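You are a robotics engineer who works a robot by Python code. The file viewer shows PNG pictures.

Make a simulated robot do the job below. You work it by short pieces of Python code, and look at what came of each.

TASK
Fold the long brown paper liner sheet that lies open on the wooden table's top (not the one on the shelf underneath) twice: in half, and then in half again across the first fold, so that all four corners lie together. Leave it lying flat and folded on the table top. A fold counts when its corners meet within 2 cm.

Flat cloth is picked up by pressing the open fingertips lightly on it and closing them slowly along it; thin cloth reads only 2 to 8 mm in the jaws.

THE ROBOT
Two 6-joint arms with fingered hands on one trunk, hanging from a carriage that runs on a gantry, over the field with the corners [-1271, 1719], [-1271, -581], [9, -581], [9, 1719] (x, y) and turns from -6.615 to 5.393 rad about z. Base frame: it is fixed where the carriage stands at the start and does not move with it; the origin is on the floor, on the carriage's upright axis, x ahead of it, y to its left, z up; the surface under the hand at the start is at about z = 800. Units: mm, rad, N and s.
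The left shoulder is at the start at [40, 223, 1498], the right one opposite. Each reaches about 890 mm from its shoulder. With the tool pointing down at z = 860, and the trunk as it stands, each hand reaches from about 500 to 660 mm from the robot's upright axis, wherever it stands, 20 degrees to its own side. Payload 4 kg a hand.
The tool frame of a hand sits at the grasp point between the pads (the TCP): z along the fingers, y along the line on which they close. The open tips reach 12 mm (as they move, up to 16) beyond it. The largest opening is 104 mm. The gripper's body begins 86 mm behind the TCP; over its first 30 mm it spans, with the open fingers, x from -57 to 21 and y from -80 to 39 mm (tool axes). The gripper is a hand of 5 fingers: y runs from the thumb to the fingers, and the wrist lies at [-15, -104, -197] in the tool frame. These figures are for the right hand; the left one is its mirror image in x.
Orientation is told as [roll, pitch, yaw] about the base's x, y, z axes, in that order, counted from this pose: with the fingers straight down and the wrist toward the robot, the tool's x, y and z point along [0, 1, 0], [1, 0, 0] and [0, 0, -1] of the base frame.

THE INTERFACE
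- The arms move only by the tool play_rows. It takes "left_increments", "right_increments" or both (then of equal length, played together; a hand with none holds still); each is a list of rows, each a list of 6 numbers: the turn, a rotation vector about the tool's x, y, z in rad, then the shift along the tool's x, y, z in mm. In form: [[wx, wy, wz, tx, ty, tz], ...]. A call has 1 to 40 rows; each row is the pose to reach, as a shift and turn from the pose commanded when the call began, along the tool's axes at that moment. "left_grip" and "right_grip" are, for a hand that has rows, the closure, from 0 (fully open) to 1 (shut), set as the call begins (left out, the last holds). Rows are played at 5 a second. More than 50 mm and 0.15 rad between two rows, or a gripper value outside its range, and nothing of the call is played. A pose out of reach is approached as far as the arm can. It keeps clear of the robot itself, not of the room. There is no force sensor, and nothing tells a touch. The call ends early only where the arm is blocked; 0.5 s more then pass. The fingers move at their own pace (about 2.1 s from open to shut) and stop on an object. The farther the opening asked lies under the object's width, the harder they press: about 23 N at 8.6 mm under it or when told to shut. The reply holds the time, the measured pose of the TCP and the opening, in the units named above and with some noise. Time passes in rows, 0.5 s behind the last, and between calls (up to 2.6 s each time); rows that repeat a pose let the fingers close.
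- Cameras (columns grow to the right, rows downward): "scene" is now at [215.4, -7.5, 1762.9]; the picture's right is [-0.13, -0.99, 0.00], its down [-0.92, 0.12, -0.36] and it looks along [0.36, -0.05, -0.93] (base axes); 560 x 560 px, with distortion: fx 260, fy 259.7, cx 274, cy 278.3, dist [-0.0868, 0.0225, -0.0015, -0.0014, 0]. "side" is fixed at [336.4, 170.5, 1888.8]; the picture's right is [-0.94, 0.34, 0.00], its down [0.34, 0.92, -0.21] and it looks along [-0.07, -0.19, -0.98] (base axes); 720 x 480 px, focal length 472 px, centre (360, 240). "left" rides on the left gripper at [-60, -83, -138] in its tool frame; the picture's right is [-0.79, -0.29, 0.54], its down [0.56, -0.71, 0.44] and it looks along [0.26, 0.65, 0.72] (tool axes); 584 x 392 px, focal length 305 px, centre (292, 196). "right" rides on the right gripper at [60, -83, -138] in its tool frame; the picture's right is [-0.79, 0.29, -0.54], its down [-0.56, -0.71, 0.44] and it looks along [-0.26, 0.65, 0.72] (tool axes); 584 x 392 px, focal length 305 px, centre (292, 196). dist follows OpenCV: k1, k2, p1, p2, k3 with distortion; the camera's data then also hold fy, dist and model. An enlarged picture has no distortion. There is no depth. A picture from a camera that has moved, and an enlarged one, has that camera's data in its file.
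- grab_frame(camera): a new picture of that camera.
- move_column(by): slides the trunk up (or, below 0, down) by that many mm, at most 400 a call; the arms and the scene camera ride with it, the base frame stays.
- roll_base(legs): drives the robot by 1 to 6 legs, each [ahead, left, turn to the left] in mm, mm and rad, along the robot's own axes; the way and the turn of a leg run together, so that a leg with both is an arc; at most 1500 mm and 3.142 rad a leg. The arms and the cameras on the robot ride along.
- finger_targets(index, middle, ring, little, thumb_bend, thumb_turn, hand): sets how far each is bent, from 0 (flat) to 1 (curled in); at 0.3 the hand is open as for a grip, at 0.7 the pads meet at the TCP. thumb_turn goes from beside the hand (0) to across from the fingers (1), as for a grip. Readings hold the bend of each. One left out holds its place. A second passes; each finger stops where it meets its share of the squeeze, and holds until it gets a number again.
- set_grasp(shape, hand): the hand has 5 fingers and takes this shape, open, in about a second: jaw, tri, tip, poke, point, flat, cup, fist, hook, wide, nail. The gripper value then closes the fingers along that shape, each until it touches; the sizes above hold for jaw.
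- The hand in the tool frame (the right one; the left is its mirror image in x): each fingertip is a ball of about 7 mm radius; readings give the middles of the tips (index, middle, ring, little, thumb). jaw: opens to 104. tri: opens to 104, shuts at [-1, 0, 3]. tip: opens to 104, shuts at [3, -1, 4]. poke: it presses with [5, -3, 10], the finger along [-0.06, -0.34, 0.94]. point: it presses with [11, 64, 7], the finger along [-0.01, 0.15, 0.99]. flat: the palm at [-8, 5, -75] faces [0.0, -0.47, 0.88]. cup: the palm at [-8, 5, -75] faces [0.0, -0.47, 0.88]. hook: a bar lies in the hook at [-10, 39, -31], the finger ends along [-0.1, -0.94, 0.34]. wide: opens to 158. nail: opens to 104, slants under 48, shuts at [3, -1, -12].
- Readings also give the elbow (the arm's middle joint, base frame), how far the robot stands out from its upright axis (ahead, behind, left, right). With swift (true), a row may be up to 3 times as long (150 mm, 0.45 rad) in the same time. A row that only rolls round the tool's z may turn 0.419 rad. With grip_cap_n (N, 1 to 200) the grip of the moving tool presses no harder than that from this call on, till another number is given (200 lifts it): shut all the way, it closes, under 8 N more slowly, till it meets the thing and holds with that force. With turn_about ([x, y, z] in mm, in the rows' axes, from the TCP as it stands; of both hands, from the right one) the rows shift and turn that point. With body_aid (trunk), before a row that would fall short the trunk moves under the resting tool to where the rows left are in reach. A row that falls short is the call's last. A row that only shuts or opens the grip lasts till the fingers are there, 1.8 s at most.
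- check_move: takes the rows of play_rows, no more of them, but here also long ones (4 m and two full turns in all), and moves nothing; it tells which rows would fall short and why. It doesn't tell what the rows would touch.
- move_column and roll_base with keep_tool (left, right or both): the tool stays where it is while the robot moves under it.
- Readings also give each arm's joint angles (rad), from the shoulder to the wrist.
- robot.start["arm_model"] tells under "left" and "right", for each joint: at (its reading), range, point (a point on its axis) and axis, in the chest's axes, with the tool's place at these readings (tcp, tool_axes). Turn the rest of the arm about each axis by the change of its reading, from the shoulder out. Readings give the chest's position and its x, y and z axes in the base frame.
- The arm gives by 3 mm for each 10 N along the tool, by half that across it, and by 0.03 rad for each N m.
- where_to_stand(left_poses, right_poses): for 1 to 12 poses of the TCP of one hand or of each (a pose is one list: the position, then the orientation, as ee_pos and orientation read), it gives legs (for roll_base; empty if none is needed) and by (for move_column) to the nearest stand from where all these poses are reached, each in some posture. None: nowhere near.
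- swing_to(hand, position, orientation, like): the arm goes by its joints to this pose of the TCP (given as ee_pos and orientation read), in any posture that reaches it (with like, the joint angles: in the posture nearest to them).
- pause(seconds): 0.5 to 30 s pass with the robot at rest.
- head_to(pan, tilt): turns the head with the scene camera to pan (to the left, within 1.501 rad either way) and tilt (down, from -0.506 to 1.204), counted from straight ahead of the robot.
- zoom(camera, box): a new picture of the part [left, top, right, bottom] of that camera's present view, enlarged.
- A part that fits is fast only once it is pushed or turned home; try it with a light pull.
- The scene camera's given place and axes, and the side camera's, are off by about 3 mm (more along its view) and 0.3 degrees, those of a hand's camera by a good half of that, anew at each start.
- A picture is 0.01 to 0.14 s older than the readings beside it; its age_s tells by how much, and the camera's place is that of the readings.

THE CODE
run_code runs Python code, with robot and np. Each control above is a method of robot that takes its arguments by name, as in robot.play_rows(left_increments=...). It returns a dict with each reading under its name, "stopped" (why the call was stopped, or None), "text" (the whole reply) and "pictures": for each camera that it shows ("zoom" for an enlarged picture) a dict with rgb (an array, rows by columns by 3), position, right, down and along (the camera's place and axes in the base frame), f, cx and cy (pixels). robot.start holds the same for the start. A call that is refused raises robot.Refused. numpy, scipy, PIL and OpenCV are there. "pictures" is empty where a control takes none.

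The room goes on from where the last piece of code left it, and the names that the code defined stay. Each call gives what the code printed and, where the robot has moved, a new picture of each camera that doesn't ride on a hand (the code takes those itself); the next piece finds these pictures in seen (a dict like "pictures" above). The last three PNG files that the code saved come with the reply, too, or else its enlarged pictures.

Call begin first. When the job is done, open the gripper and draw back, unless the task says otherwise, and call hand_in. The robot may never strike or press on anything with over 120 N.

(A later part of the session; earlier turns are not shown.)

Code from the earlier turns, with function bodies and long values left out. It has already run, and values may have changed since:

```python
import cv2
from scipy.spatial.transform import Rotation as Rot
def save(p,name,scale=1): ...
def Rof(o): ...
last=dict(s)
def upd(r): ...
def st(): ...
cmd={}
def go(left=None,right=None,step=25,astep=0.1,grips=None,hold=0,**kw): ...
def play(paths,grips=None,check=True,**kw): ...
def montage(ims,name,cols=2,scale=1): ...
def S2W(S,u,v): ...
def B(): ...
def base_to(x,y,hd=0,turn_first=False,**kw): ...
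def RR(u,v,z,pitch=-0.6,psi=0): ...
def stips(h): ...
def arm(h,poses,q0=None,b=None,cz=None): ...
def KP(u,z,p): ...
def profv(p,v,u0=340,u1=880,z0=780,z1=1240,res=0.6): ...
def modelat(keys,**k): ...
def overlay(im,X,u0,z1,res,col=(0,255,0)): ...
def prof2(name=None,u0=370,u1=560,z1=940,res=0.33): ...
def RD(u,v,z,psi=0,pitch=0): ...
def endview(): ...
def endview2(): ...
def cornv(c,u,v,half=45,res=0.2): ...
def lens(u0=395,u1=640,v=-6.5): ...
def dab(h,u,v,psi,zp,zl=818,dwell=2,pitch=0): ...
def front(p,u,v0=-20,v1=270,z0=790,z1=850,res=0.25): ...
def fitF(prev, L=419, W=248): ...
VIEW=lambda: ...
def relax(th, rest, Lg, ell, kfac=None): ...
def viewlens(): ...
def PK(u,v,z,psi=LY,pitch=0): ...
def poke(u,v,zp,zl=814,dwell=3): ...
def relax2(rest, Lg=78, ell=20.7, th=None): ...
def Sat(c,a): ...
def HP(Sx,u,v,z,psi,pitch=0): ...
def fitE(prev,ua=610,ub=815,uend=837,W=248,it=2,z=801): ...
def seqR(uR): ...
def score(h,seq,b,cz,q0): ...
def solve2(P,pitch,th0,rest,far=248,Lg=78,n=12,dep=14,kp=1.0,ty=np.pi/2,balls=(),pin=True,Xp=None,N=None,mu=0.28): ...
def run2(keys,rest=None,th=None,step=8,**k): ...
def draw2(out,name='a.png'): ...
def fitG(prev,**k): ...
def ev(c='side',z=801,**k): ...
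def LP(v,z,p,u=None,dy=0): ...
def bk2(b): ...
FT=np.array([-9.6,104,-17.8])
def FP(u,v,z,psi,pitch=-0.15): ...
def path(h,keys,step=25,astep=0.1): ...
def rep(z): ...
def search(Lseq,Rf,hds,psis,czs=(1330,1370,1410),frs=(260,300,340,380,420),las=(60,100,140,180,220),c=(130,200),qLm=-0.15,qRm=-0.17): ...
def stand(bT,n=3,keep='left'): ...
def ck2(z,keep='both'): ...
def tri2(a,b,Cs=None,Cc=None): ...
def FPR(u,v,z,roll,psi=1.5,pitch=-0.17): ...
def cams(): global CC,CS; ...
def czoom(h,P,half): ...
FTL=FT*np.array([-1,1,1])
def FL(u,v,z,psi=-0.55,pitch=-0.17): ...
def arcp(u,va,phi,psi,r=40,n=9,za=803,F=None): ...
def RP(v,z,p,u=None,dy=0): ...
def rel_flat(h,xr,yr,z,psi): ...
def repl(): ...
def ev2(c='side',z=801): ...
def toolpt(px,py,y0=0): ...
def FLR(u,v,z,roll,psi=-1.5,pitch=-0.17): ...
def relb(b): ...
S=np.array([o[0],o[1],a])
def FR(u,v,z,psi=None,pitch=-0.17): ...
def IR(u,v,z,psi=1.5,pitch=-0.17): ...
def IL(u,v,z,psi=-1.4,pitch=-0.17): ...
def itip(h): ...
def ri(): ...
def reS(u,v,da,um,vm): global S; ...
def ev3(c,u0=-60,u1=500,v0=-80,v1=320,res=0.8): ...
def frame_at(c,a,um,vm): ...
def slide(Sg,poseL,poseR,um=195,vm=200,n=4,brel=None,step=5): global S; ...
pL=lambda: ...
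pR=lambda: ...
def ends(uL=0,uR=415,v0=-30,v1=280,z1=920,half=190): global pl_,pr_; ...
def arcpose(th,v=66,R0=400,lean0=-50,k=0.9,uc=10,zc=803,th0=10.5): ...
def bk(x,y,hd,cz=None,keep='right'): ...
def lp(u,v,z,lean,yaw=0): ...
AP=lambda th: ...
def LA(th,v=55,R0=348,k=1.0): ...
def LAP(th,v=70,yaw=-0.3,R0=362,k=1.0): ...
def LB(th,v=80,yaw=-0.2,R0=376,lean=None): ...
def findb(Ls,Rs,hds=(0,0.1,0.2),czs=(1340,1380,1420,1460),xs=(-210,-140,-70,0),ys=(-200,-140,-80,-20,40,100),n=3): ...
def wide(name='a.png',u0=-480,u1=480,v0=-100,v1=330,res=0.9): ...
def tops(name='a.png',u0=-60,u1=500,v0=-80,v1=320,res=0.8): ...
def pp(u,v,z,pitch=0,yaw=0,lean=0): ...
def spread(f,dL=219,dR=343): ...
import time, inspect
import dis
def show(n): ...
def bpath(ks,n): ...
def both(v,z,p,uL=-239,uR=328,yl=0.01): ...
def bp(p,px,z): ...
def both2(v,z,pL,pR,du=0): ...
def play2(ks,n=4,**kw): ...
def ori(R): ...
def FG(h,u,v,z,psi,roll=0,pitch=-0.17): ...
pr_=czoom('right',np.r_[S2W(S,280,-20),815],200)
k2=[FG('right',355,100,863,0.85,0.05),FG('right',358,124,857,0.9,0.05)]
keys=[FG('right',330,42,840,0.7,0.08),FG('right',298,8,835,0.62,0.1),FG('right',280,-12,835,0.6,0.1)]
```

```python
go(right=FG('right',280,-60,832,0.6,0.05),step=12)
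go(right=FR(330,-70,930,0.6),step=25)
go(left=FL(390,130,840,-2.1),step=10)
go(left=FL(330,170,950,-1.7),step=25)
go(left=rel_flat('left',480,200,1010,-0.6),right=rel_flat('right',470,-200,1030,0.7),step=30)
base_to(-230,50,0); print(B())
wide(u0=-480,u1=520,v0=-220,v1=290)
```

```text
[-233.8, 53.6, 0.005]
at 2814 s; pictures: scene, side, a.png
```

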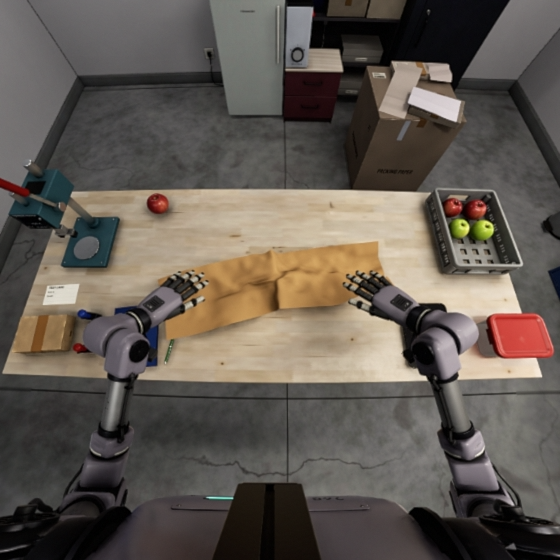

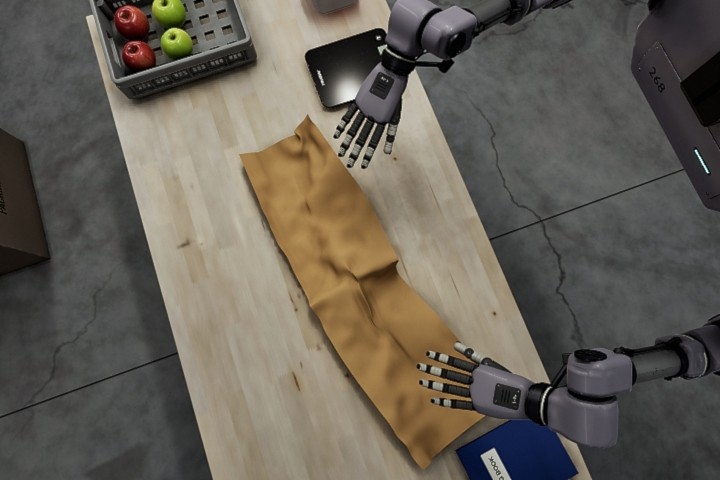

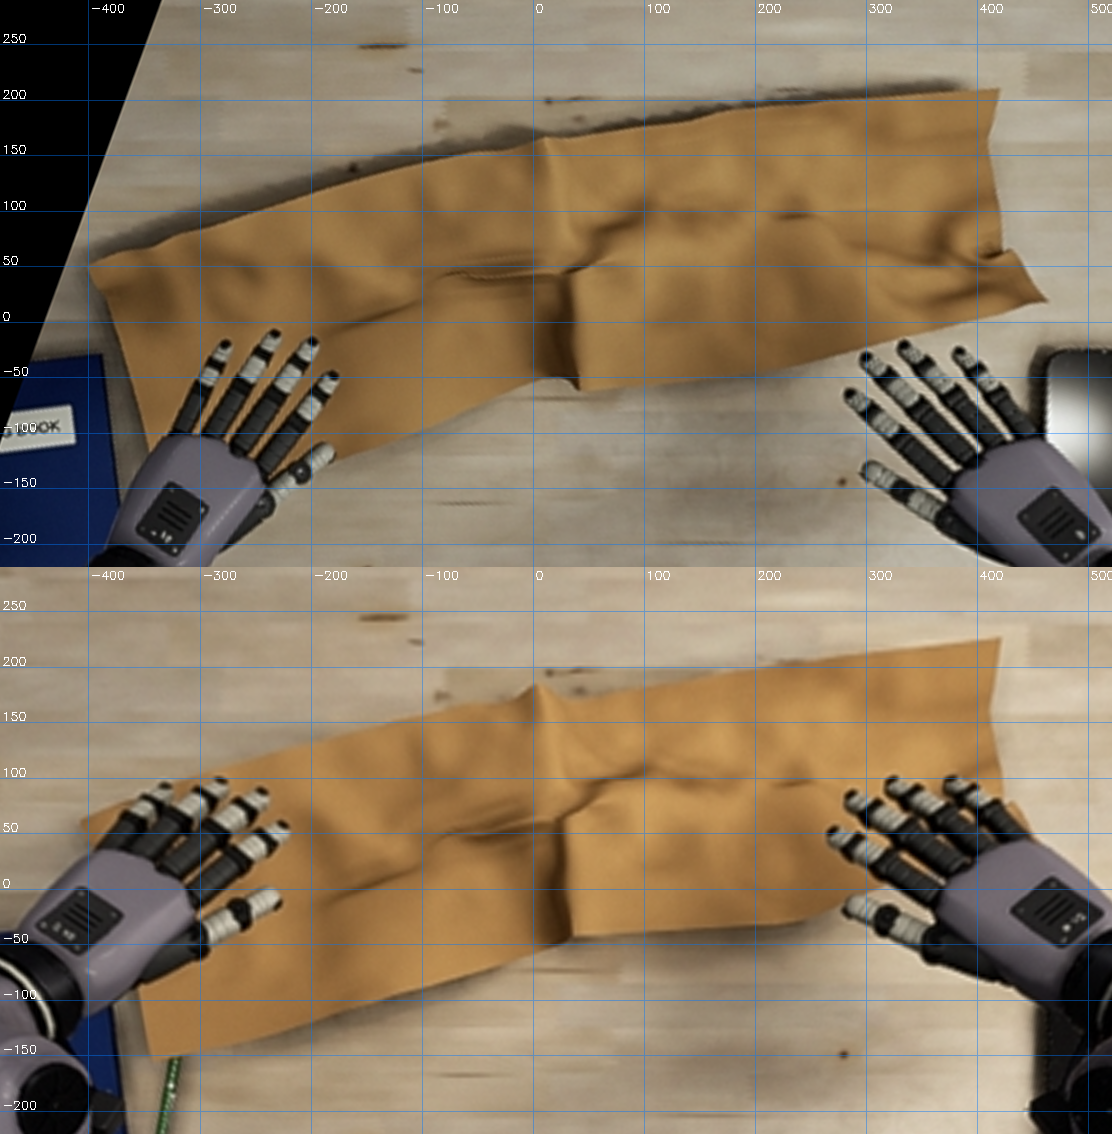

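```python
go(left=FL(-205,-45,900,-0.45),right=FR(192,25,900,0.75),step=25)
go(left=FL(-205,-45,845,-0.45),right=FR(192,25,850,0.75),step=15)
go(left=FL(-205,-45,802,-0.45),right=FR(192,25,802,0.75),step=7,hold=1); print(stips('left'),stips('right'))
go(left=FL(-235,70,802,-0.72),right=FR(182,62,802,0.62),step=8,astep=0.03)
st(); wide(u0=-480,u1=520,v0=-140,v1=310)
```

```text
[[-185.0, -63.0, 809.0], [-203.0, -42.0, 807.0], [-230.0, -40.0, 809.0], [-262.0, -51.0, 816.0], [-180.0, -112.0, 825.0]] [[179.0, 4.0, 809.0], [190.0, 30.0, 807.0], [216.0, 39.0, 808.0], [250.0, 38.0, 817.0], [190.0, -45.0, 823.0]]
left [240.2, 362.8, 768.6] [-0.001, -0.177, -0.717] w 95.9 q [0.115, 0.311, 0.0, 1.201, 1.1, -0.881, -1.208]
right [228.4, -161.0, 768.1] [0.003, -0.181, 0.622] w 96.3 q [-0.01, 0.079, 0.0, 1.4, 0.74, -0.789, -0.958]
base [-233.8, 53.6, 0.005] chest [-234.3, 50.3, 1410.7] t 2823.9
at 2825 s; pictures: scene, side, a.png
```

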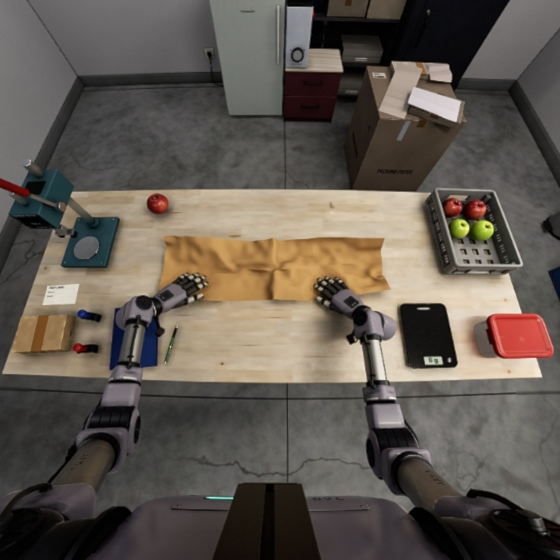

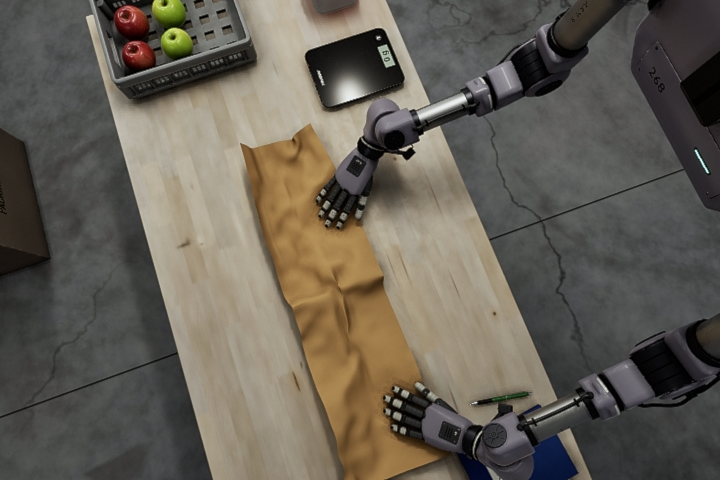

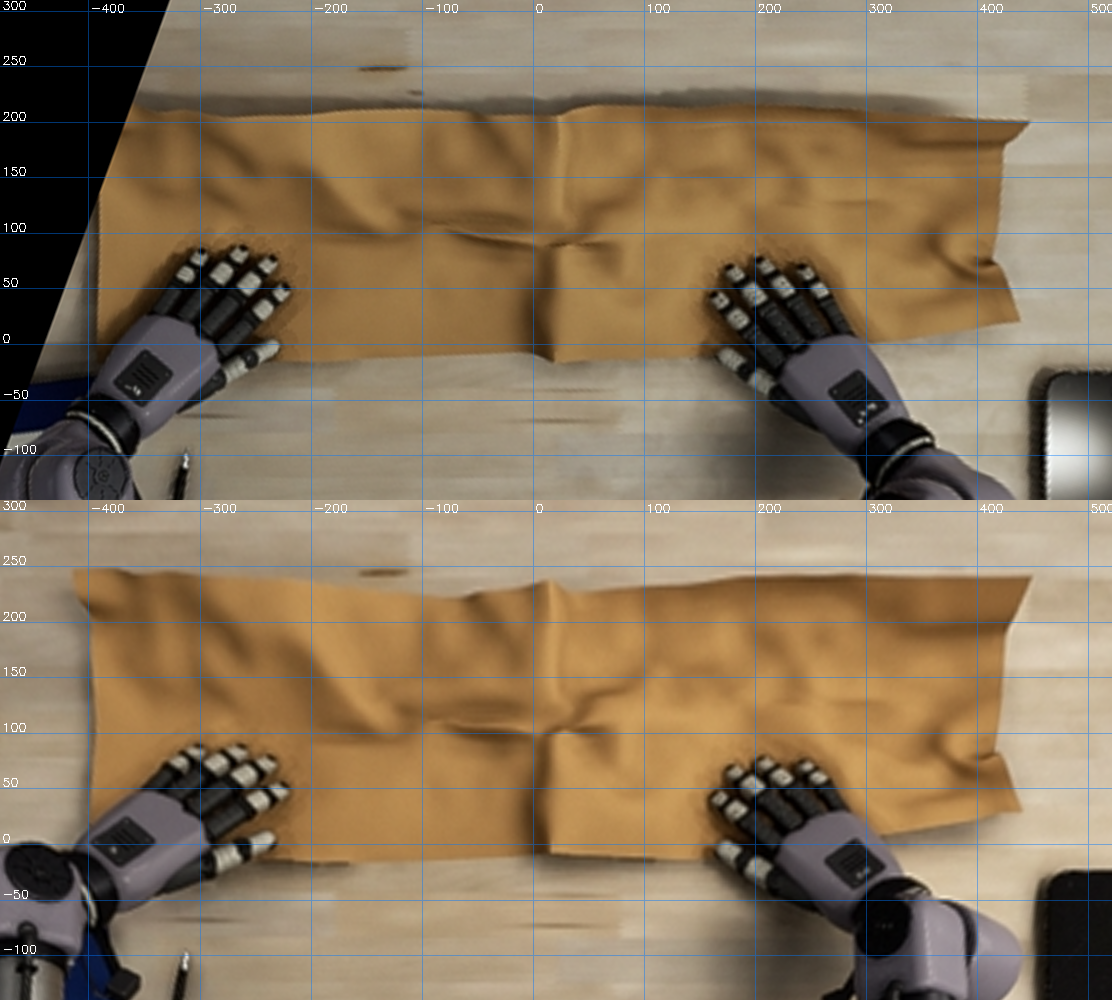

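```python
go(left=FL(-248,78,800,-0.72),right=FR(188,70,800,0.62),step=4,hold=8)
wide(u0=-480,u1=520,v0=-100,v1=310,name='b.png')
go(left=FL(-245,78,830,-0.72),right=FR(186,70,830,0.62),step=8)
go(left=FL(-245,0,940,-0.6),right=FR(186,-10,940,0.62),step=25)
go(left=rel_flat('left',400,330,1040,-0.4),right=rel_flat('right',400,-330,1040,0.4),step=30)
wide(u0=-480,u1=520,v0=-100,v1=310)
```

```text
Traceback (most recent call last):
  File "code389", line 5, in <module>
    go(left=rel_flat('left',400,330,1040,-0.4),right=rel_flat('right',400,-330,1040,0.4),step=30)
    ~~^^^^^^^^^^^^^^^^^^^^^^^^^^^^^^^^^^^^^^^^^^^^^^^^^^^^^^^^^^^^^^^^^^^^^^^^^^^^^^^^^^^^^^^^^^^
  File "code7", line 39, in go
    return play({h:interp(cmd[h],t,n)+[t]*hold for h,t in T.items()},grips,**kw)
  File "code9", line 12, in play
    if bad: raise RuntimeError('would fall short: %s'%bad)
            ^^^^^^^^^^^^^^^^^^^^^^^^^^^^^^^^^^^^^^^^^^^^^^
RuntimeError: would fall short: [('left hand would fall short', "row 6, 7 (row 6: the arm can't take that pose from this posture; short by 15.0 mm and 0.017 rad; the last pose is in reach with the trunk moved by 50.0 mm; with body_aid the robot looks for a place from which the rows are in reach)"), ('right hand would fall short', "row 7 (row 7: the arm can't take that pose from this posture; short by 24.0 mm and 0.035 rad; the last pose is in reach with the trunk moved by 50.0 mm; with body_aid the robot looks for a place from which the rows are in reach)")]
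at 2831 s; pictures: scene, side, b.png
```

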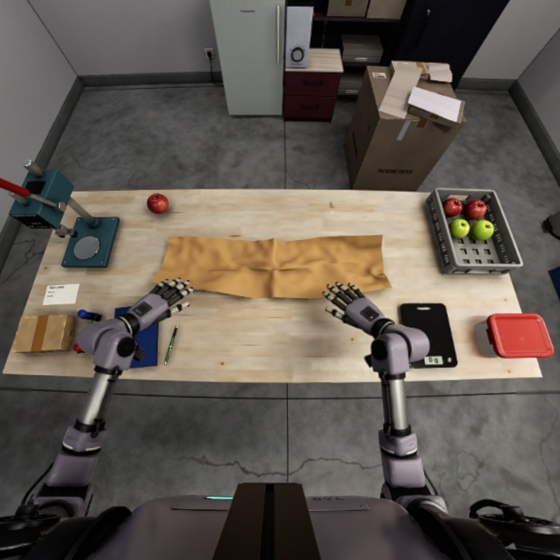

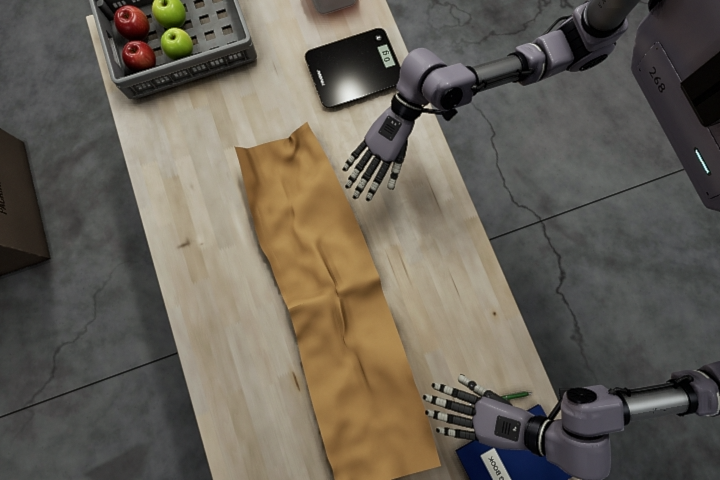

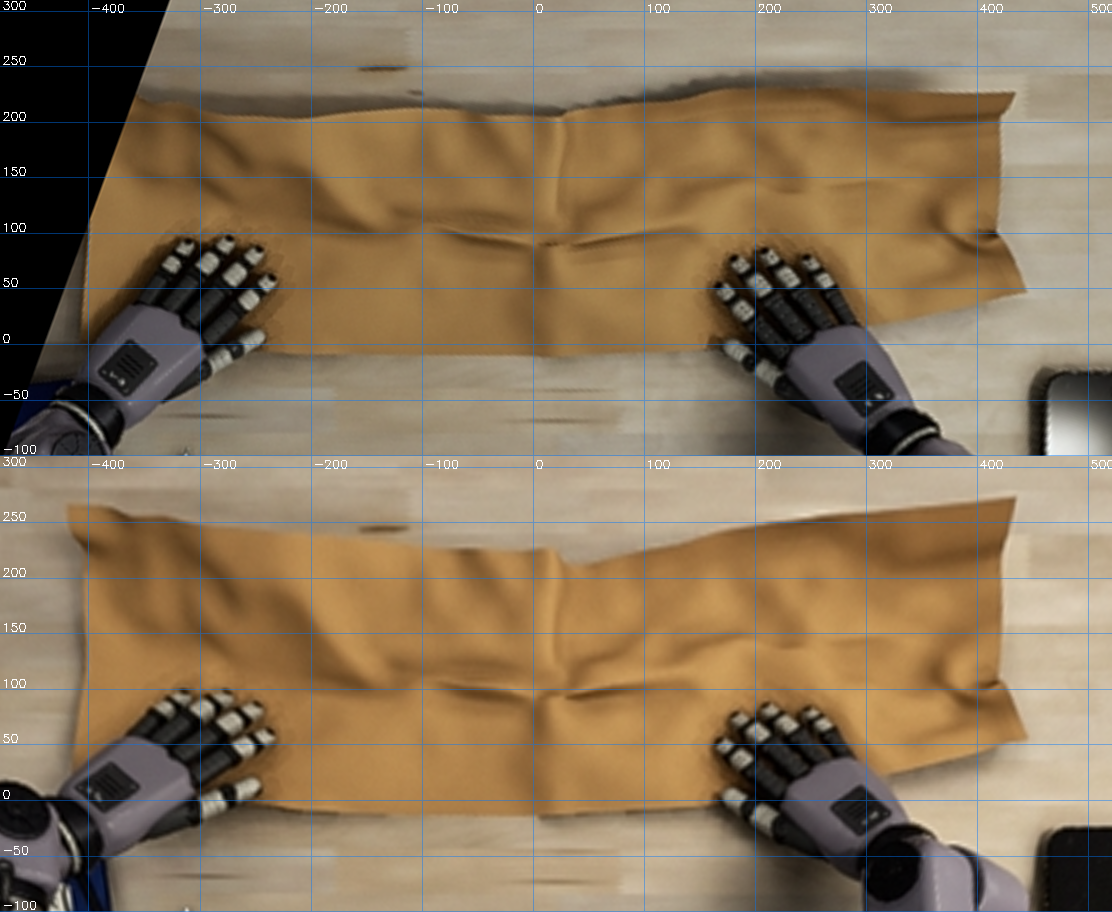

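```python
go(left=FL(-245,-70,960,-0.6),right=FR(186,-70,960,0.62),step=25)
wide(u0=-480,u1=520,v0=-100,v1=310)
pl_=czoom('left',np.r_[S2W(S,-150,120),810],290); pr_=czoom('right',np.r_[S2W(S,100,120),810],290); montage([pl_,pr_],'b.png')
```

```text
at 2832 s; pictures: scene, side, a.png, b.png
```

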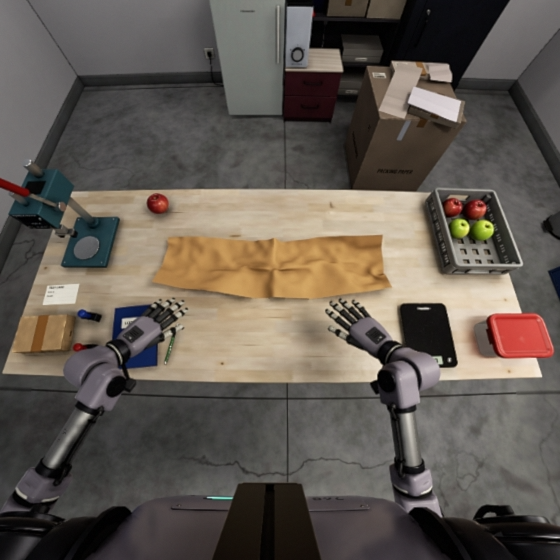

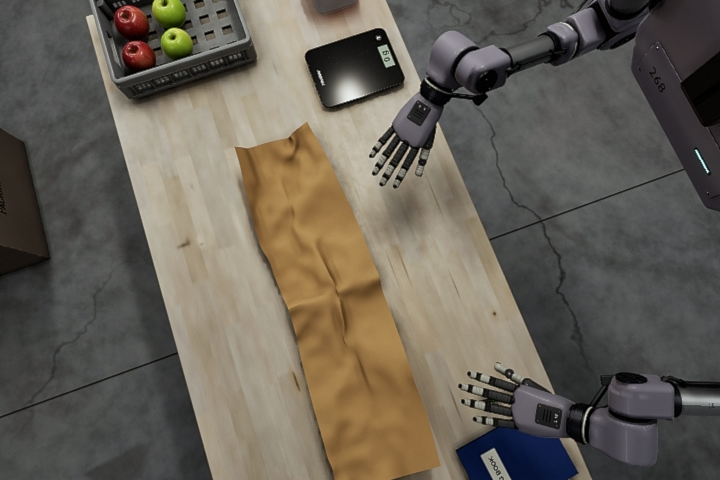

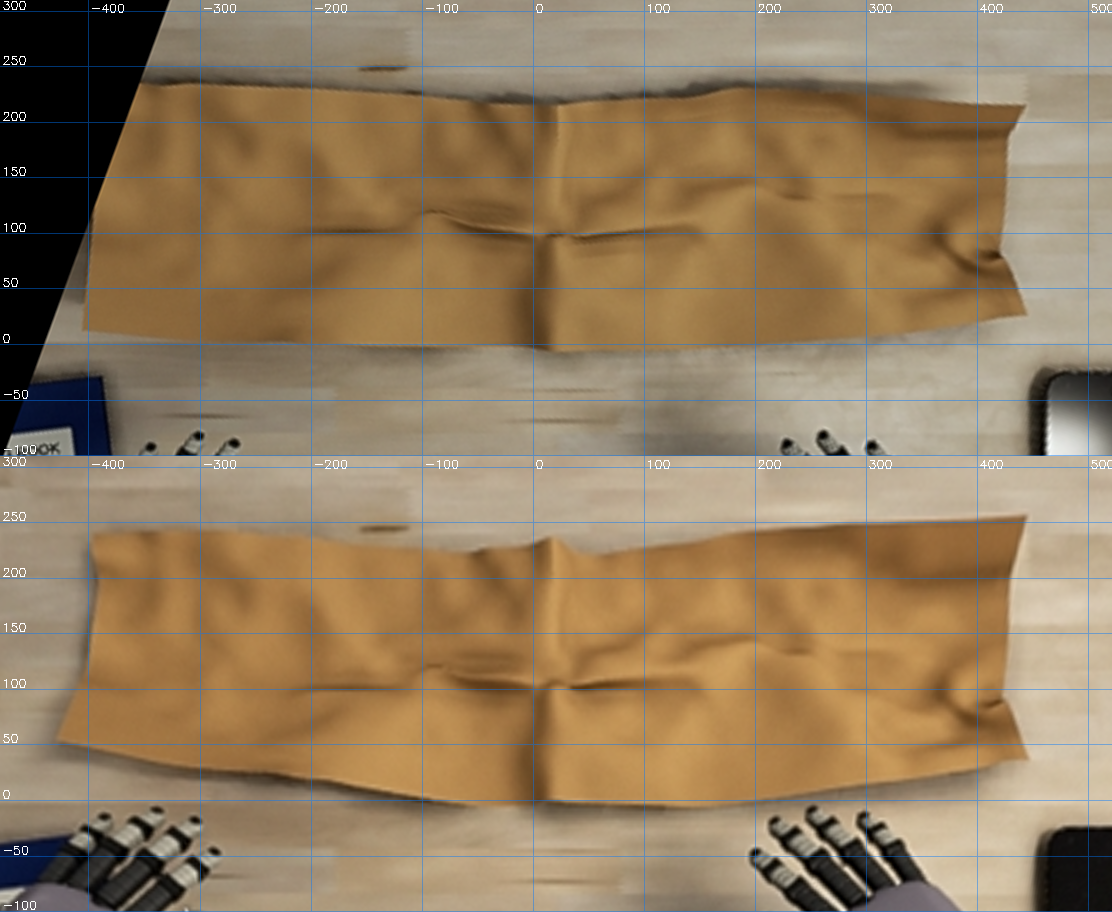

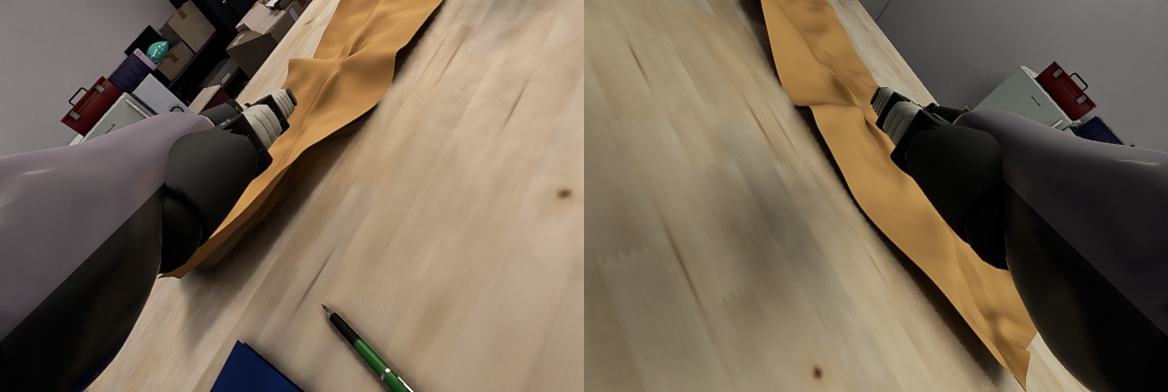

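```python
Ls=[FL(390,200,920,-1.55),FL(390,225,805,-1.55)]
Rs=[FR(395,45,900,0.75),FR(395,20,805,0.75)]
b=findb(Ls,Rs,hds=(-0.6,-0.45,-0.3),czs=(1370,1410),xs=(-100,-50,0),ys=(-200,-160,-120,-80,-40),n=3)
go(left=rel_flat('left',480,160,1000,-0.9),right=rel_flat('right',470,-200,1000,0.9),step=30)
base_to(b[3],b[4],b[1]); print(B())
if abs(b[2]-last['chest position'][2])>15: ck2(b[2],'both')
go(left=FL(385,175,940,-1.55),right=FR(395,50,920,0.75),step=25)
tops(u0=100,u1=560,v0=-60,v1=300,res=0.66)
```

```text
(0.07, -0.45, 1410, -50, -120, [0.0, 0.27, 0.35, -0.05, 1.02, 1074.46, -1.07], [0.0, 0.4, 0.35, -0.05, 1.62, 1066.46, -1.2])
(0.06, -0.45, 1370, -50, -120, [0.0, 0.35, 0.34, -0.06, 1.23, 1034.94, -1.17], [0.0, 0.36, 0.34, -0.06, 1.78, 1026.9, -1.29])
(0.05, -0.6, 1370, -100, -40, [0.0, 0.26, 0.41, 0.01, 0.98, 1047.91, -1.03], [0.0, 0.4, 0.33, -0.07, 1.4, 1033.03, -1.38])
[-52.6, -126.2, -0.459]
at 2840 s; pictures: scene, side, a.png
```

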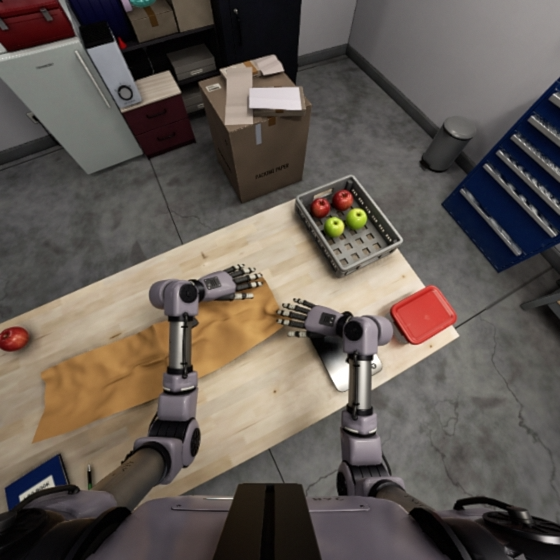

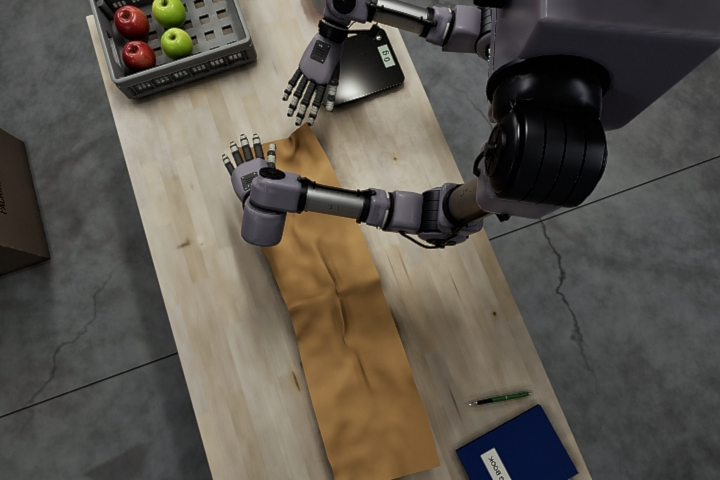

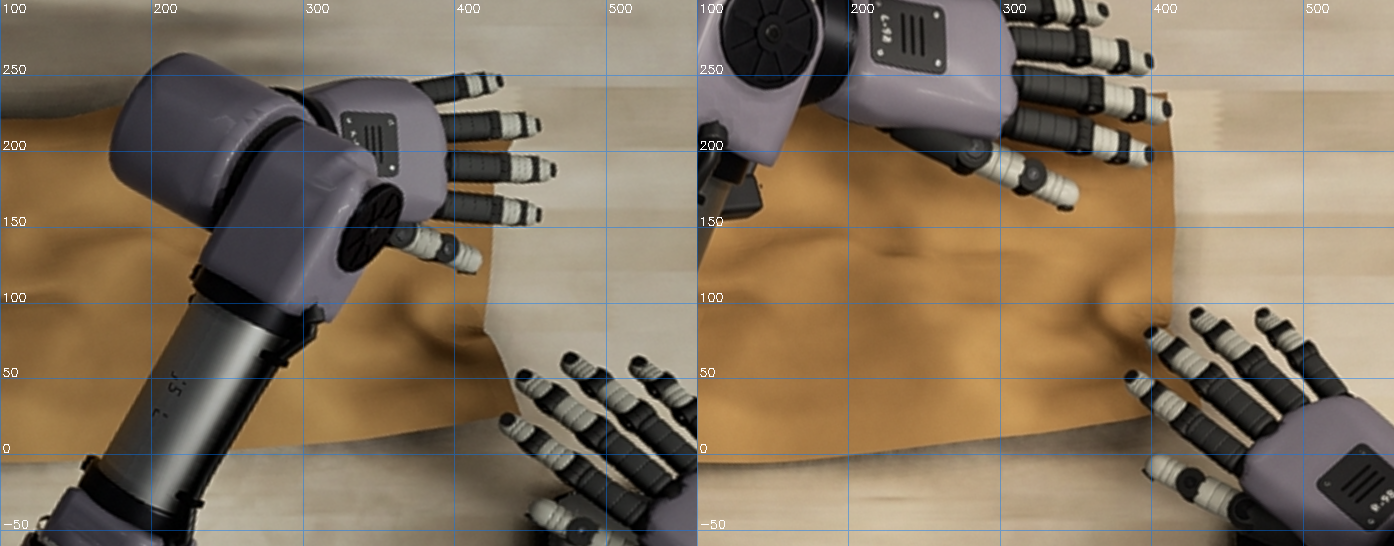

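```python
go(right=FR(385,38,860,0.75),left=FL(395,128,900,-1.55),step=20)
go(right=FR(385,36,804,0.75),left=FL(395,128,848,-1.55),step=8)
play({'left':path('left',[FL(395,148,843,-1.55),FL(395,170,832,-1.55),FL(395,186,816,-1.55),FL(395,190,805,-1.55)],step=6)}); repl()
go(right=FR(385,20,803,0.75),step=4,hold=5)
tops(u0=100,u1=560,v0=-60,v1=300,res=0.66)
```

```text
-0.9 [[386.0, 165.0, 810.0], [396.0, 189.0, 807.0], [386.0, 214.0, 810.0], [361.0, 238.0, 816.0], [344.0, 138.0, 826.0]] [0.0, 0.0, 0.0, 0.0, 0.32, 0.0] [-0.004, -0.172, -1.548]
at 2850 s; pictures: scene, side, a.png
```

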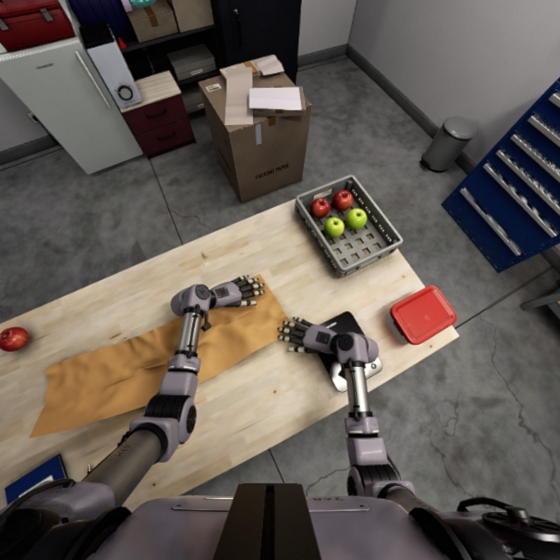

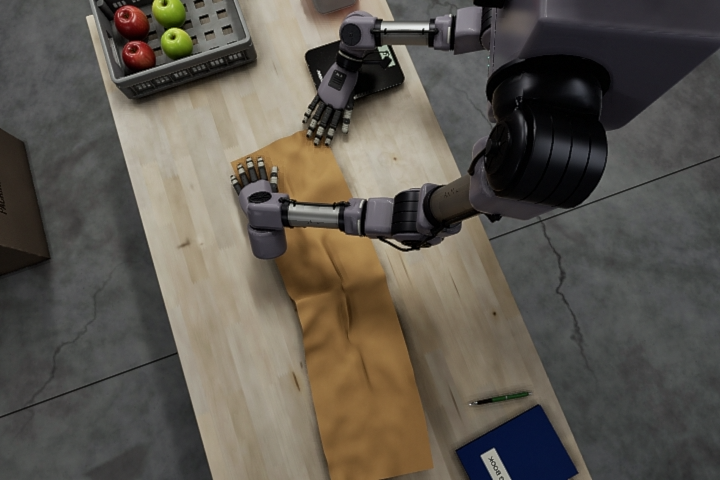

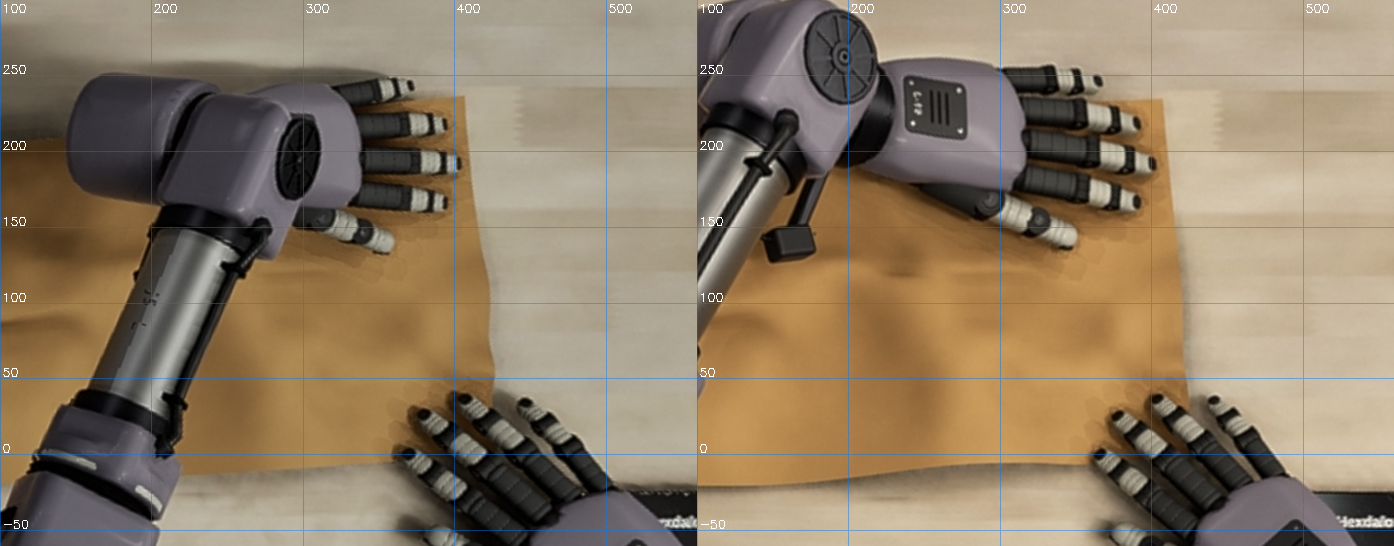

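```python
go(right=FR(385,13,803,0.75),step=4)
upd(robot.pause(seconds=15))
go(right=FR(385,15,830,0.75),left=FL(395,190,830,-1.55),step=6)
go(right=FR(400,-40,950,0.75),left=FL(330,250,950,-1.55),step=25)
wide(u0=-480,u1=520,v0=-100,v1=310)
```

```text
at 2870 s; pictures: scene, side, a.png
```

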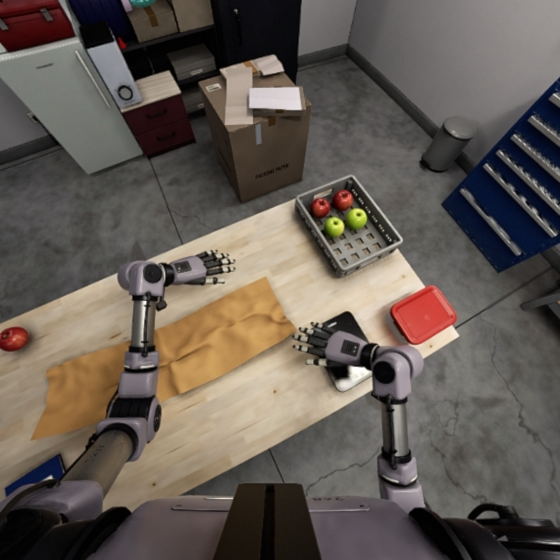

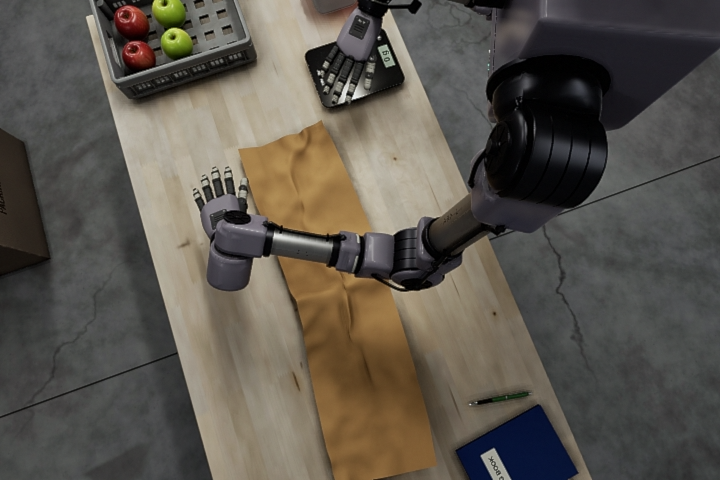

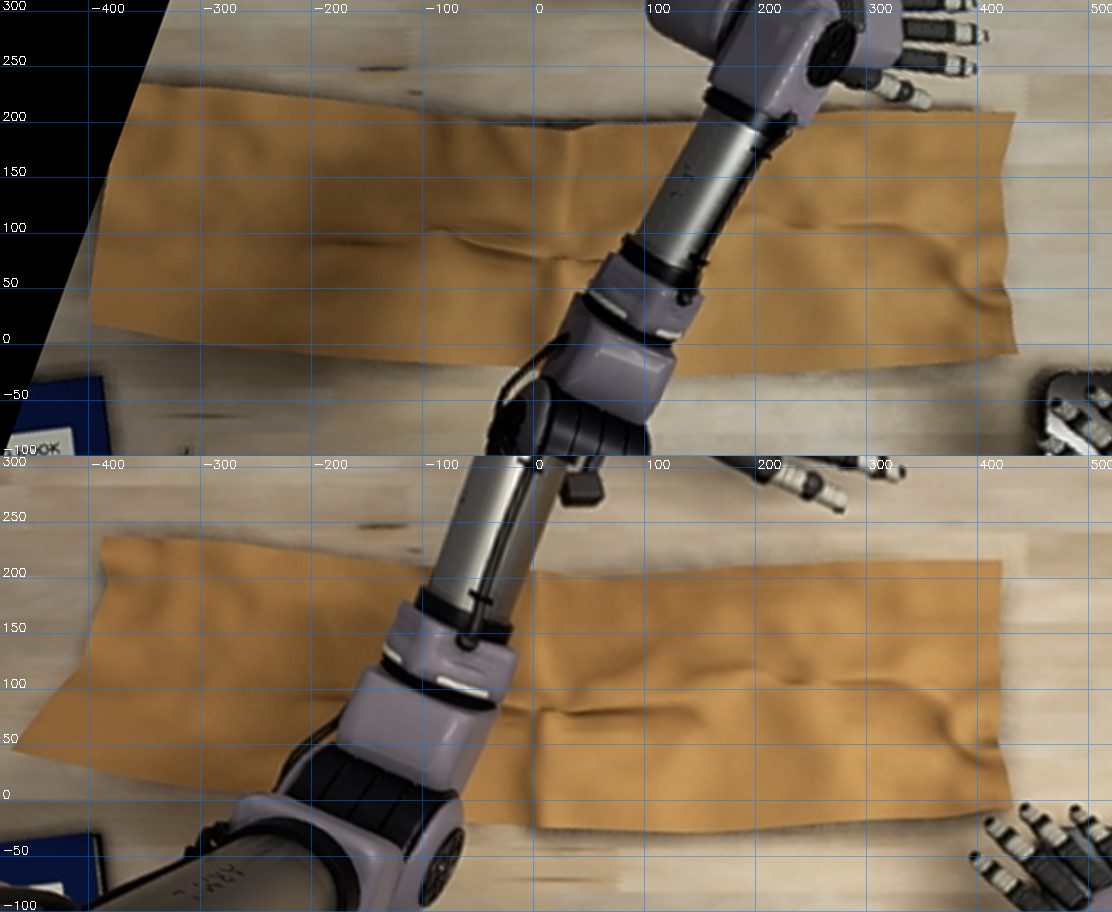

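```python
from scipy.optimize import minimize
def sim2d(sched,rest0,dp=20,mu=0.25,kc=0.4,Lb=78.,yl=np.radians(25),nsub=6,verbose=False):
    l=248/12; n=12
    # links 0..11 from held edge; angle a: direction measured from +v toward +z ; valley positive = turning left (CCW) as s grows
    k=1/l; w=l/Lb**3
    i0=int(dp//l); f=dp/l-i0
    def pos(a,P):
        d=np.c_[np.cos(a),np.sin(a)]*l; X=np.r_[[[0,0]],np.cumsum(d,0)]
        return X-(X[i0]+f*d[i0])+P
    rest=np.radians(np.array(rest0,float)); 
    v,z,p=sched[0]; a=np.linspace(-(np.pi/2+p),0,n)*1.0; a[6:]=0
    Xp=None; N=np.zeros(n+1); out=[]
    steps=[sched[0]]*3
    for A,Bq in zip(sched[:-1],sched[1:]):
        steps+=[tuple(np.array(A)+(np.array(Bq)-np.array(A))*j/nsub) for j in range(1,nsub+1)]
    kp=2e-4
    for si,(v,z,p) in enumerate(steps):
        P=np.array([v,z])
        for it in range(2):
            def E(a):
                X=pos(a,P); e=np.diff(a)-rest; ae=np.abs(e)
                En=np.where(ae<yl,0.5*k*e**2,k*yl*(ae-yl/2)+0.002*k*(ae-yl)**2).sum()
                En+=0.5*kc*k*(a[i0]+np.pi/2+p)**2+w*X[:,1].sum()
                En+=0.5*kp*(np.minimum(X[:,1]-1,0)**2).sum()
                if Xp is not None: En+=(mu*N*np.sqrt((X[:,0]-Xp[:,0])**2+0.04)).sum()
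                return En*100
            a=minimize(E,a,method='BFGS',options={'gtol':1e-4,'maxiter':300}).x
            X=pos(a,P); N=kp*np.maximum(1-X[:,1],0)
        e=np.diff(a)-rest; rest=rest+np.sign(e)*np.maximum(np.abs(e)-yl,0); Xp=X
        if si>=2 and (si-2)%nsub==0: out.append((X.copy(),np.degrees(rest).copy()))
    return out
def draw2d(outs,name):
    im=np.full((260*len(outs),700,3),255,np.uint8)
    for j,out in enumerate(outs):
        for i,(X,r) in enumerate(out):
            c=(int(255*i/len(out)),0,int(255-255*i/len(out)))
            pts=np.c_[X[:,0]*1.1+150,260*j+250-X[:,1]*1.1].astype(np.int32)
            cv2.polylines(im,[pts],False,c,1); cv2.circle(im,tuple(pts[6]),3,c,-1)
        cv2.putText(im,str(np.round(r).astype(int).tolist()),(5,260*j+15),0,0.45,(0,0,0),1)
    from PIL import Image; Image.fromarray(im).save(name)
sched=[(20,60,-0.8),(50,130,-0.3),(100,185,0.3),(130,180,0.8),(140,150,1.15),(140,110,1.3),(140,70,1.3),(140,40,1.2),(140,15,0.9)]
t=time.time()
rests=[[0]*11,[0,0,0,0,15,25,15,0,0,0,0],[0,0,0,0,15,-20,-10,20,20,15,0],[0,-20,0,25,0,15,15,20,20,20,0]]
outs=[sim2d(sched,r) for r in rests]; draw2d(outs,'a.png'); print(time.time()-t)
```

```text
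16.82459783554077
at 2870 s; pictures: a.png
```

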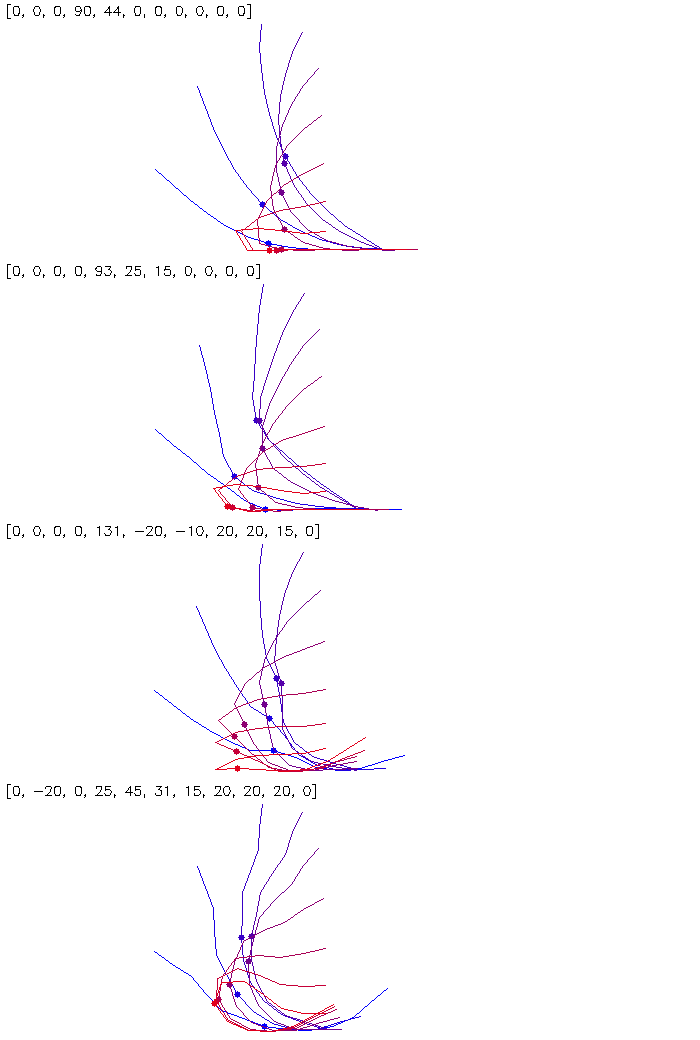

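```python
def mk(F,pm,dp):
    hs=[185,165,140,115,90,65,40,15]
    return [(20,60,-0.8),(20,130,-0.3)]+[(20+F*min(1,i/6),h-(dp-20),min(pm,0.3+i*0.3,0.9 if h<20 else 9)) for i,h in enumerate(hs)]
t=time.time()
R0=[0,0,0,0,10,20,10,0,0,0,0]; R1=[0,0,0,0,15,-15,-5,15,15,15,0]
for mu in (0.2,0.45):
    for F in (60,180):
        for pm in (0.5,1.3):
            print(mu,F,pm,[np.round(sim2d(mk(F,pm,20),r,mu=mu,nsub=3)[-1][1][2:9]).astype(int).tolist() for r in (R0,R1)])
print(time.time()-t)
```

```text
0.2 60 0.5 [[0, 0, 10, 20, 10, 0, 0], [0, 0, 15, -15, -5, 15, 15]]
0.2 60 1.3 [[0, 0, 101, 20, 10, 0, 0], [0, 0, 129, -15, -5, 15, 15]]
0.2 180 0.5 [[0, 0, 10, 20, 10, 0, 0], [0, 0, 15, -15, -5, 15, 15]]
0.2 180 1.3 [[0, 0, 10, 98, 10, 0, 0], [0, 0, 15, -15, 32, 50, 15]]
0.45 60 0.5 [[0, 0, 68, 42, 10, 0, 0], [0, 0, 85, 37, -5, 15, 15]]
0.45 60 1.3 [[0, 0, 62, 43, 10, 0, 0], [0, 0, 84, 31, -5, 15, 15]]
0.45 180 0.5 [[0, 0, 10, 20, 95, 0, 0], [0, 0, 15, -15, 32, 28, 43]]
0.45 180 1.3 [[0, 0, 10, 20, 10, 42, 35], [0, 0, 15, -15, 15, 33, 40]]
40.82894992828369
at 2870 s; pictures: none, as the robot has not moved
```

```python
def b2(v,z,p,lam=0.3,uL=-200,uR=230): return pp(uL,v,z,p,0,-lam),pp(uR,v,z,p,0,lam)
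q0L=[0.0,0.2,0,1.6,1.2,-0.5,-0.9]; 
for lam in (0.25,0.45):
  for nm,ks,bs in (('pinch',[(-40,880,-0.8),(20,850,-0.8),(20,930,-0.3),(20,985,0.3)],[((-250,55,0),1420),((-180,55,0),1420),((-180,55,0),1480)]),
                 ('carry',[(20,985,0.3),(40,960,0.8),(70,920,1.15),(110,880,1.25),(150,845,1.2),(160,812,0.85)],[((-60,55,0),1480),((0,55,0),1480),((0,55,0),1540),((0,55,0),1420)])):
    for b,cz in bs:
        print(lam,nm,b,cz); print(np.round(arm('left',[b2(*k,lam)[0] for k in ks],q0=q0L if nm=='pinch' else [0,0.2,0,1.8,0.3,-1.4,0],b=b,cz=cz),2)[:,[0,1,2,3,4,6,7,8]])
```

```text
0.25 pinch (-250, 55, 0) 1420
Traceback (most recent call last):
  File "code396", line 7, in <module>
    print(lam,nm,b,cz); print(np.round(arm('left',[b2(*k,lam)[0] for k in ks],q0=q0L if nm=='pinch' else [0,0.2,0,1.8,0.3,-1.4,0],b=b,cz=cz),2)[:,[0,1,2,3,4,6,7,8]])
                                                   ~~^^^^^^^^
  File "code396", line 1, in b2
    def b2(v,z,p,lam=0.3,uL=-200,uR=230): return pp(uL,v,z,p,0,-lam),pp(uR,v,z,p,0,lam)
                                                 ~~^^^^^^^^^^^^^^^^^
  File "code326", line 3, in pp
    R=Rot.from_euler('z',S[2]+yaw).as_matrix()@Rof([0,pitch,0])@Rot.from_rotvec([0,lean,0]).as_matrix()
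                                               ~~~^^^^^^^^^^^^^
  File "code3", line 3, in Rof
    def Rof(o): return Rot.from_euler('xyz',o).as_matrix()@R0
                       ~~~~~~~~~~~~~~~~~~~~~~~~~~~~~~~~~~~^~~
ValueError: matmul: Input operand 1 has a mismatch in its core dimension 0, with gufunc signature (n?,k),(k,m?)->(n?,m?) (size 11 is different from 3)
at 2870 s; pictures: none, as the robot has not moved
```

```python
R0=np.array([[0,1,0],[1,0,0],[0,0,-1.]])
import types,builtins
used=set()
def names(c):
    s=set(i.argval for i in dis.get_instructions(c) if i.opname=='LOAD_GLOBAL')
    for k in c.co_consts:
        if isinstance(k,types.CodeType): s|=names(k)
    return s
for nme,f in list(globals().items()):
    if isinstance(f,types.FunctionType) and f.__code__.co_filename.startswith('code'):
        used|=names(f.__code__)
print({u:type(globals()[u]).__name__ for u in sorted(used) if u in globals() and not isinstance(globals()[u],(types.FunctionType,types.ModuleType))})
print(np.round(Rof(last['left_orientation'])-cmd['left'][1],2))
```

```text
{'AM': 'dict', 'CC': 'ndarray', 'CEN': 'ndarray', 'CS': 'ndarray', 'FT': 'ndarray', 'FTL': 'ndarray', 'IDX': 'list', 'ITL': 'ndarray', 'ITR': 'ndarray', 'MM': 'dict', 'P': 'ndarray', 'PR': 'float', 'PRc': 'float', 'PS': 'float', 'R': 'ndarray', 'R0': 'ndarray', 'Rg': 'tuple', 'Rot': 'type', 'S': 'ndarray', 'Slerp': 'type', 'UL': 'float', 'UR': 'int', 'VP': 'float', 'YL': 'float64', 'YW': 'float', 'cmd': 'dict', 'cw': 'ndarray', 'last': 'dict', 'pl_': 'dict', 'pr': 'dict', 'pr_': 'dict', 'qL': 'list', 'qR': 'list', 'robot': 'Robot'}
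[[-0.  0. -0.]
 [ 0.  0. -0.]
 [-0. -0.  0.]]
at 2870 s; pictures: none, as the robot has not moved
```

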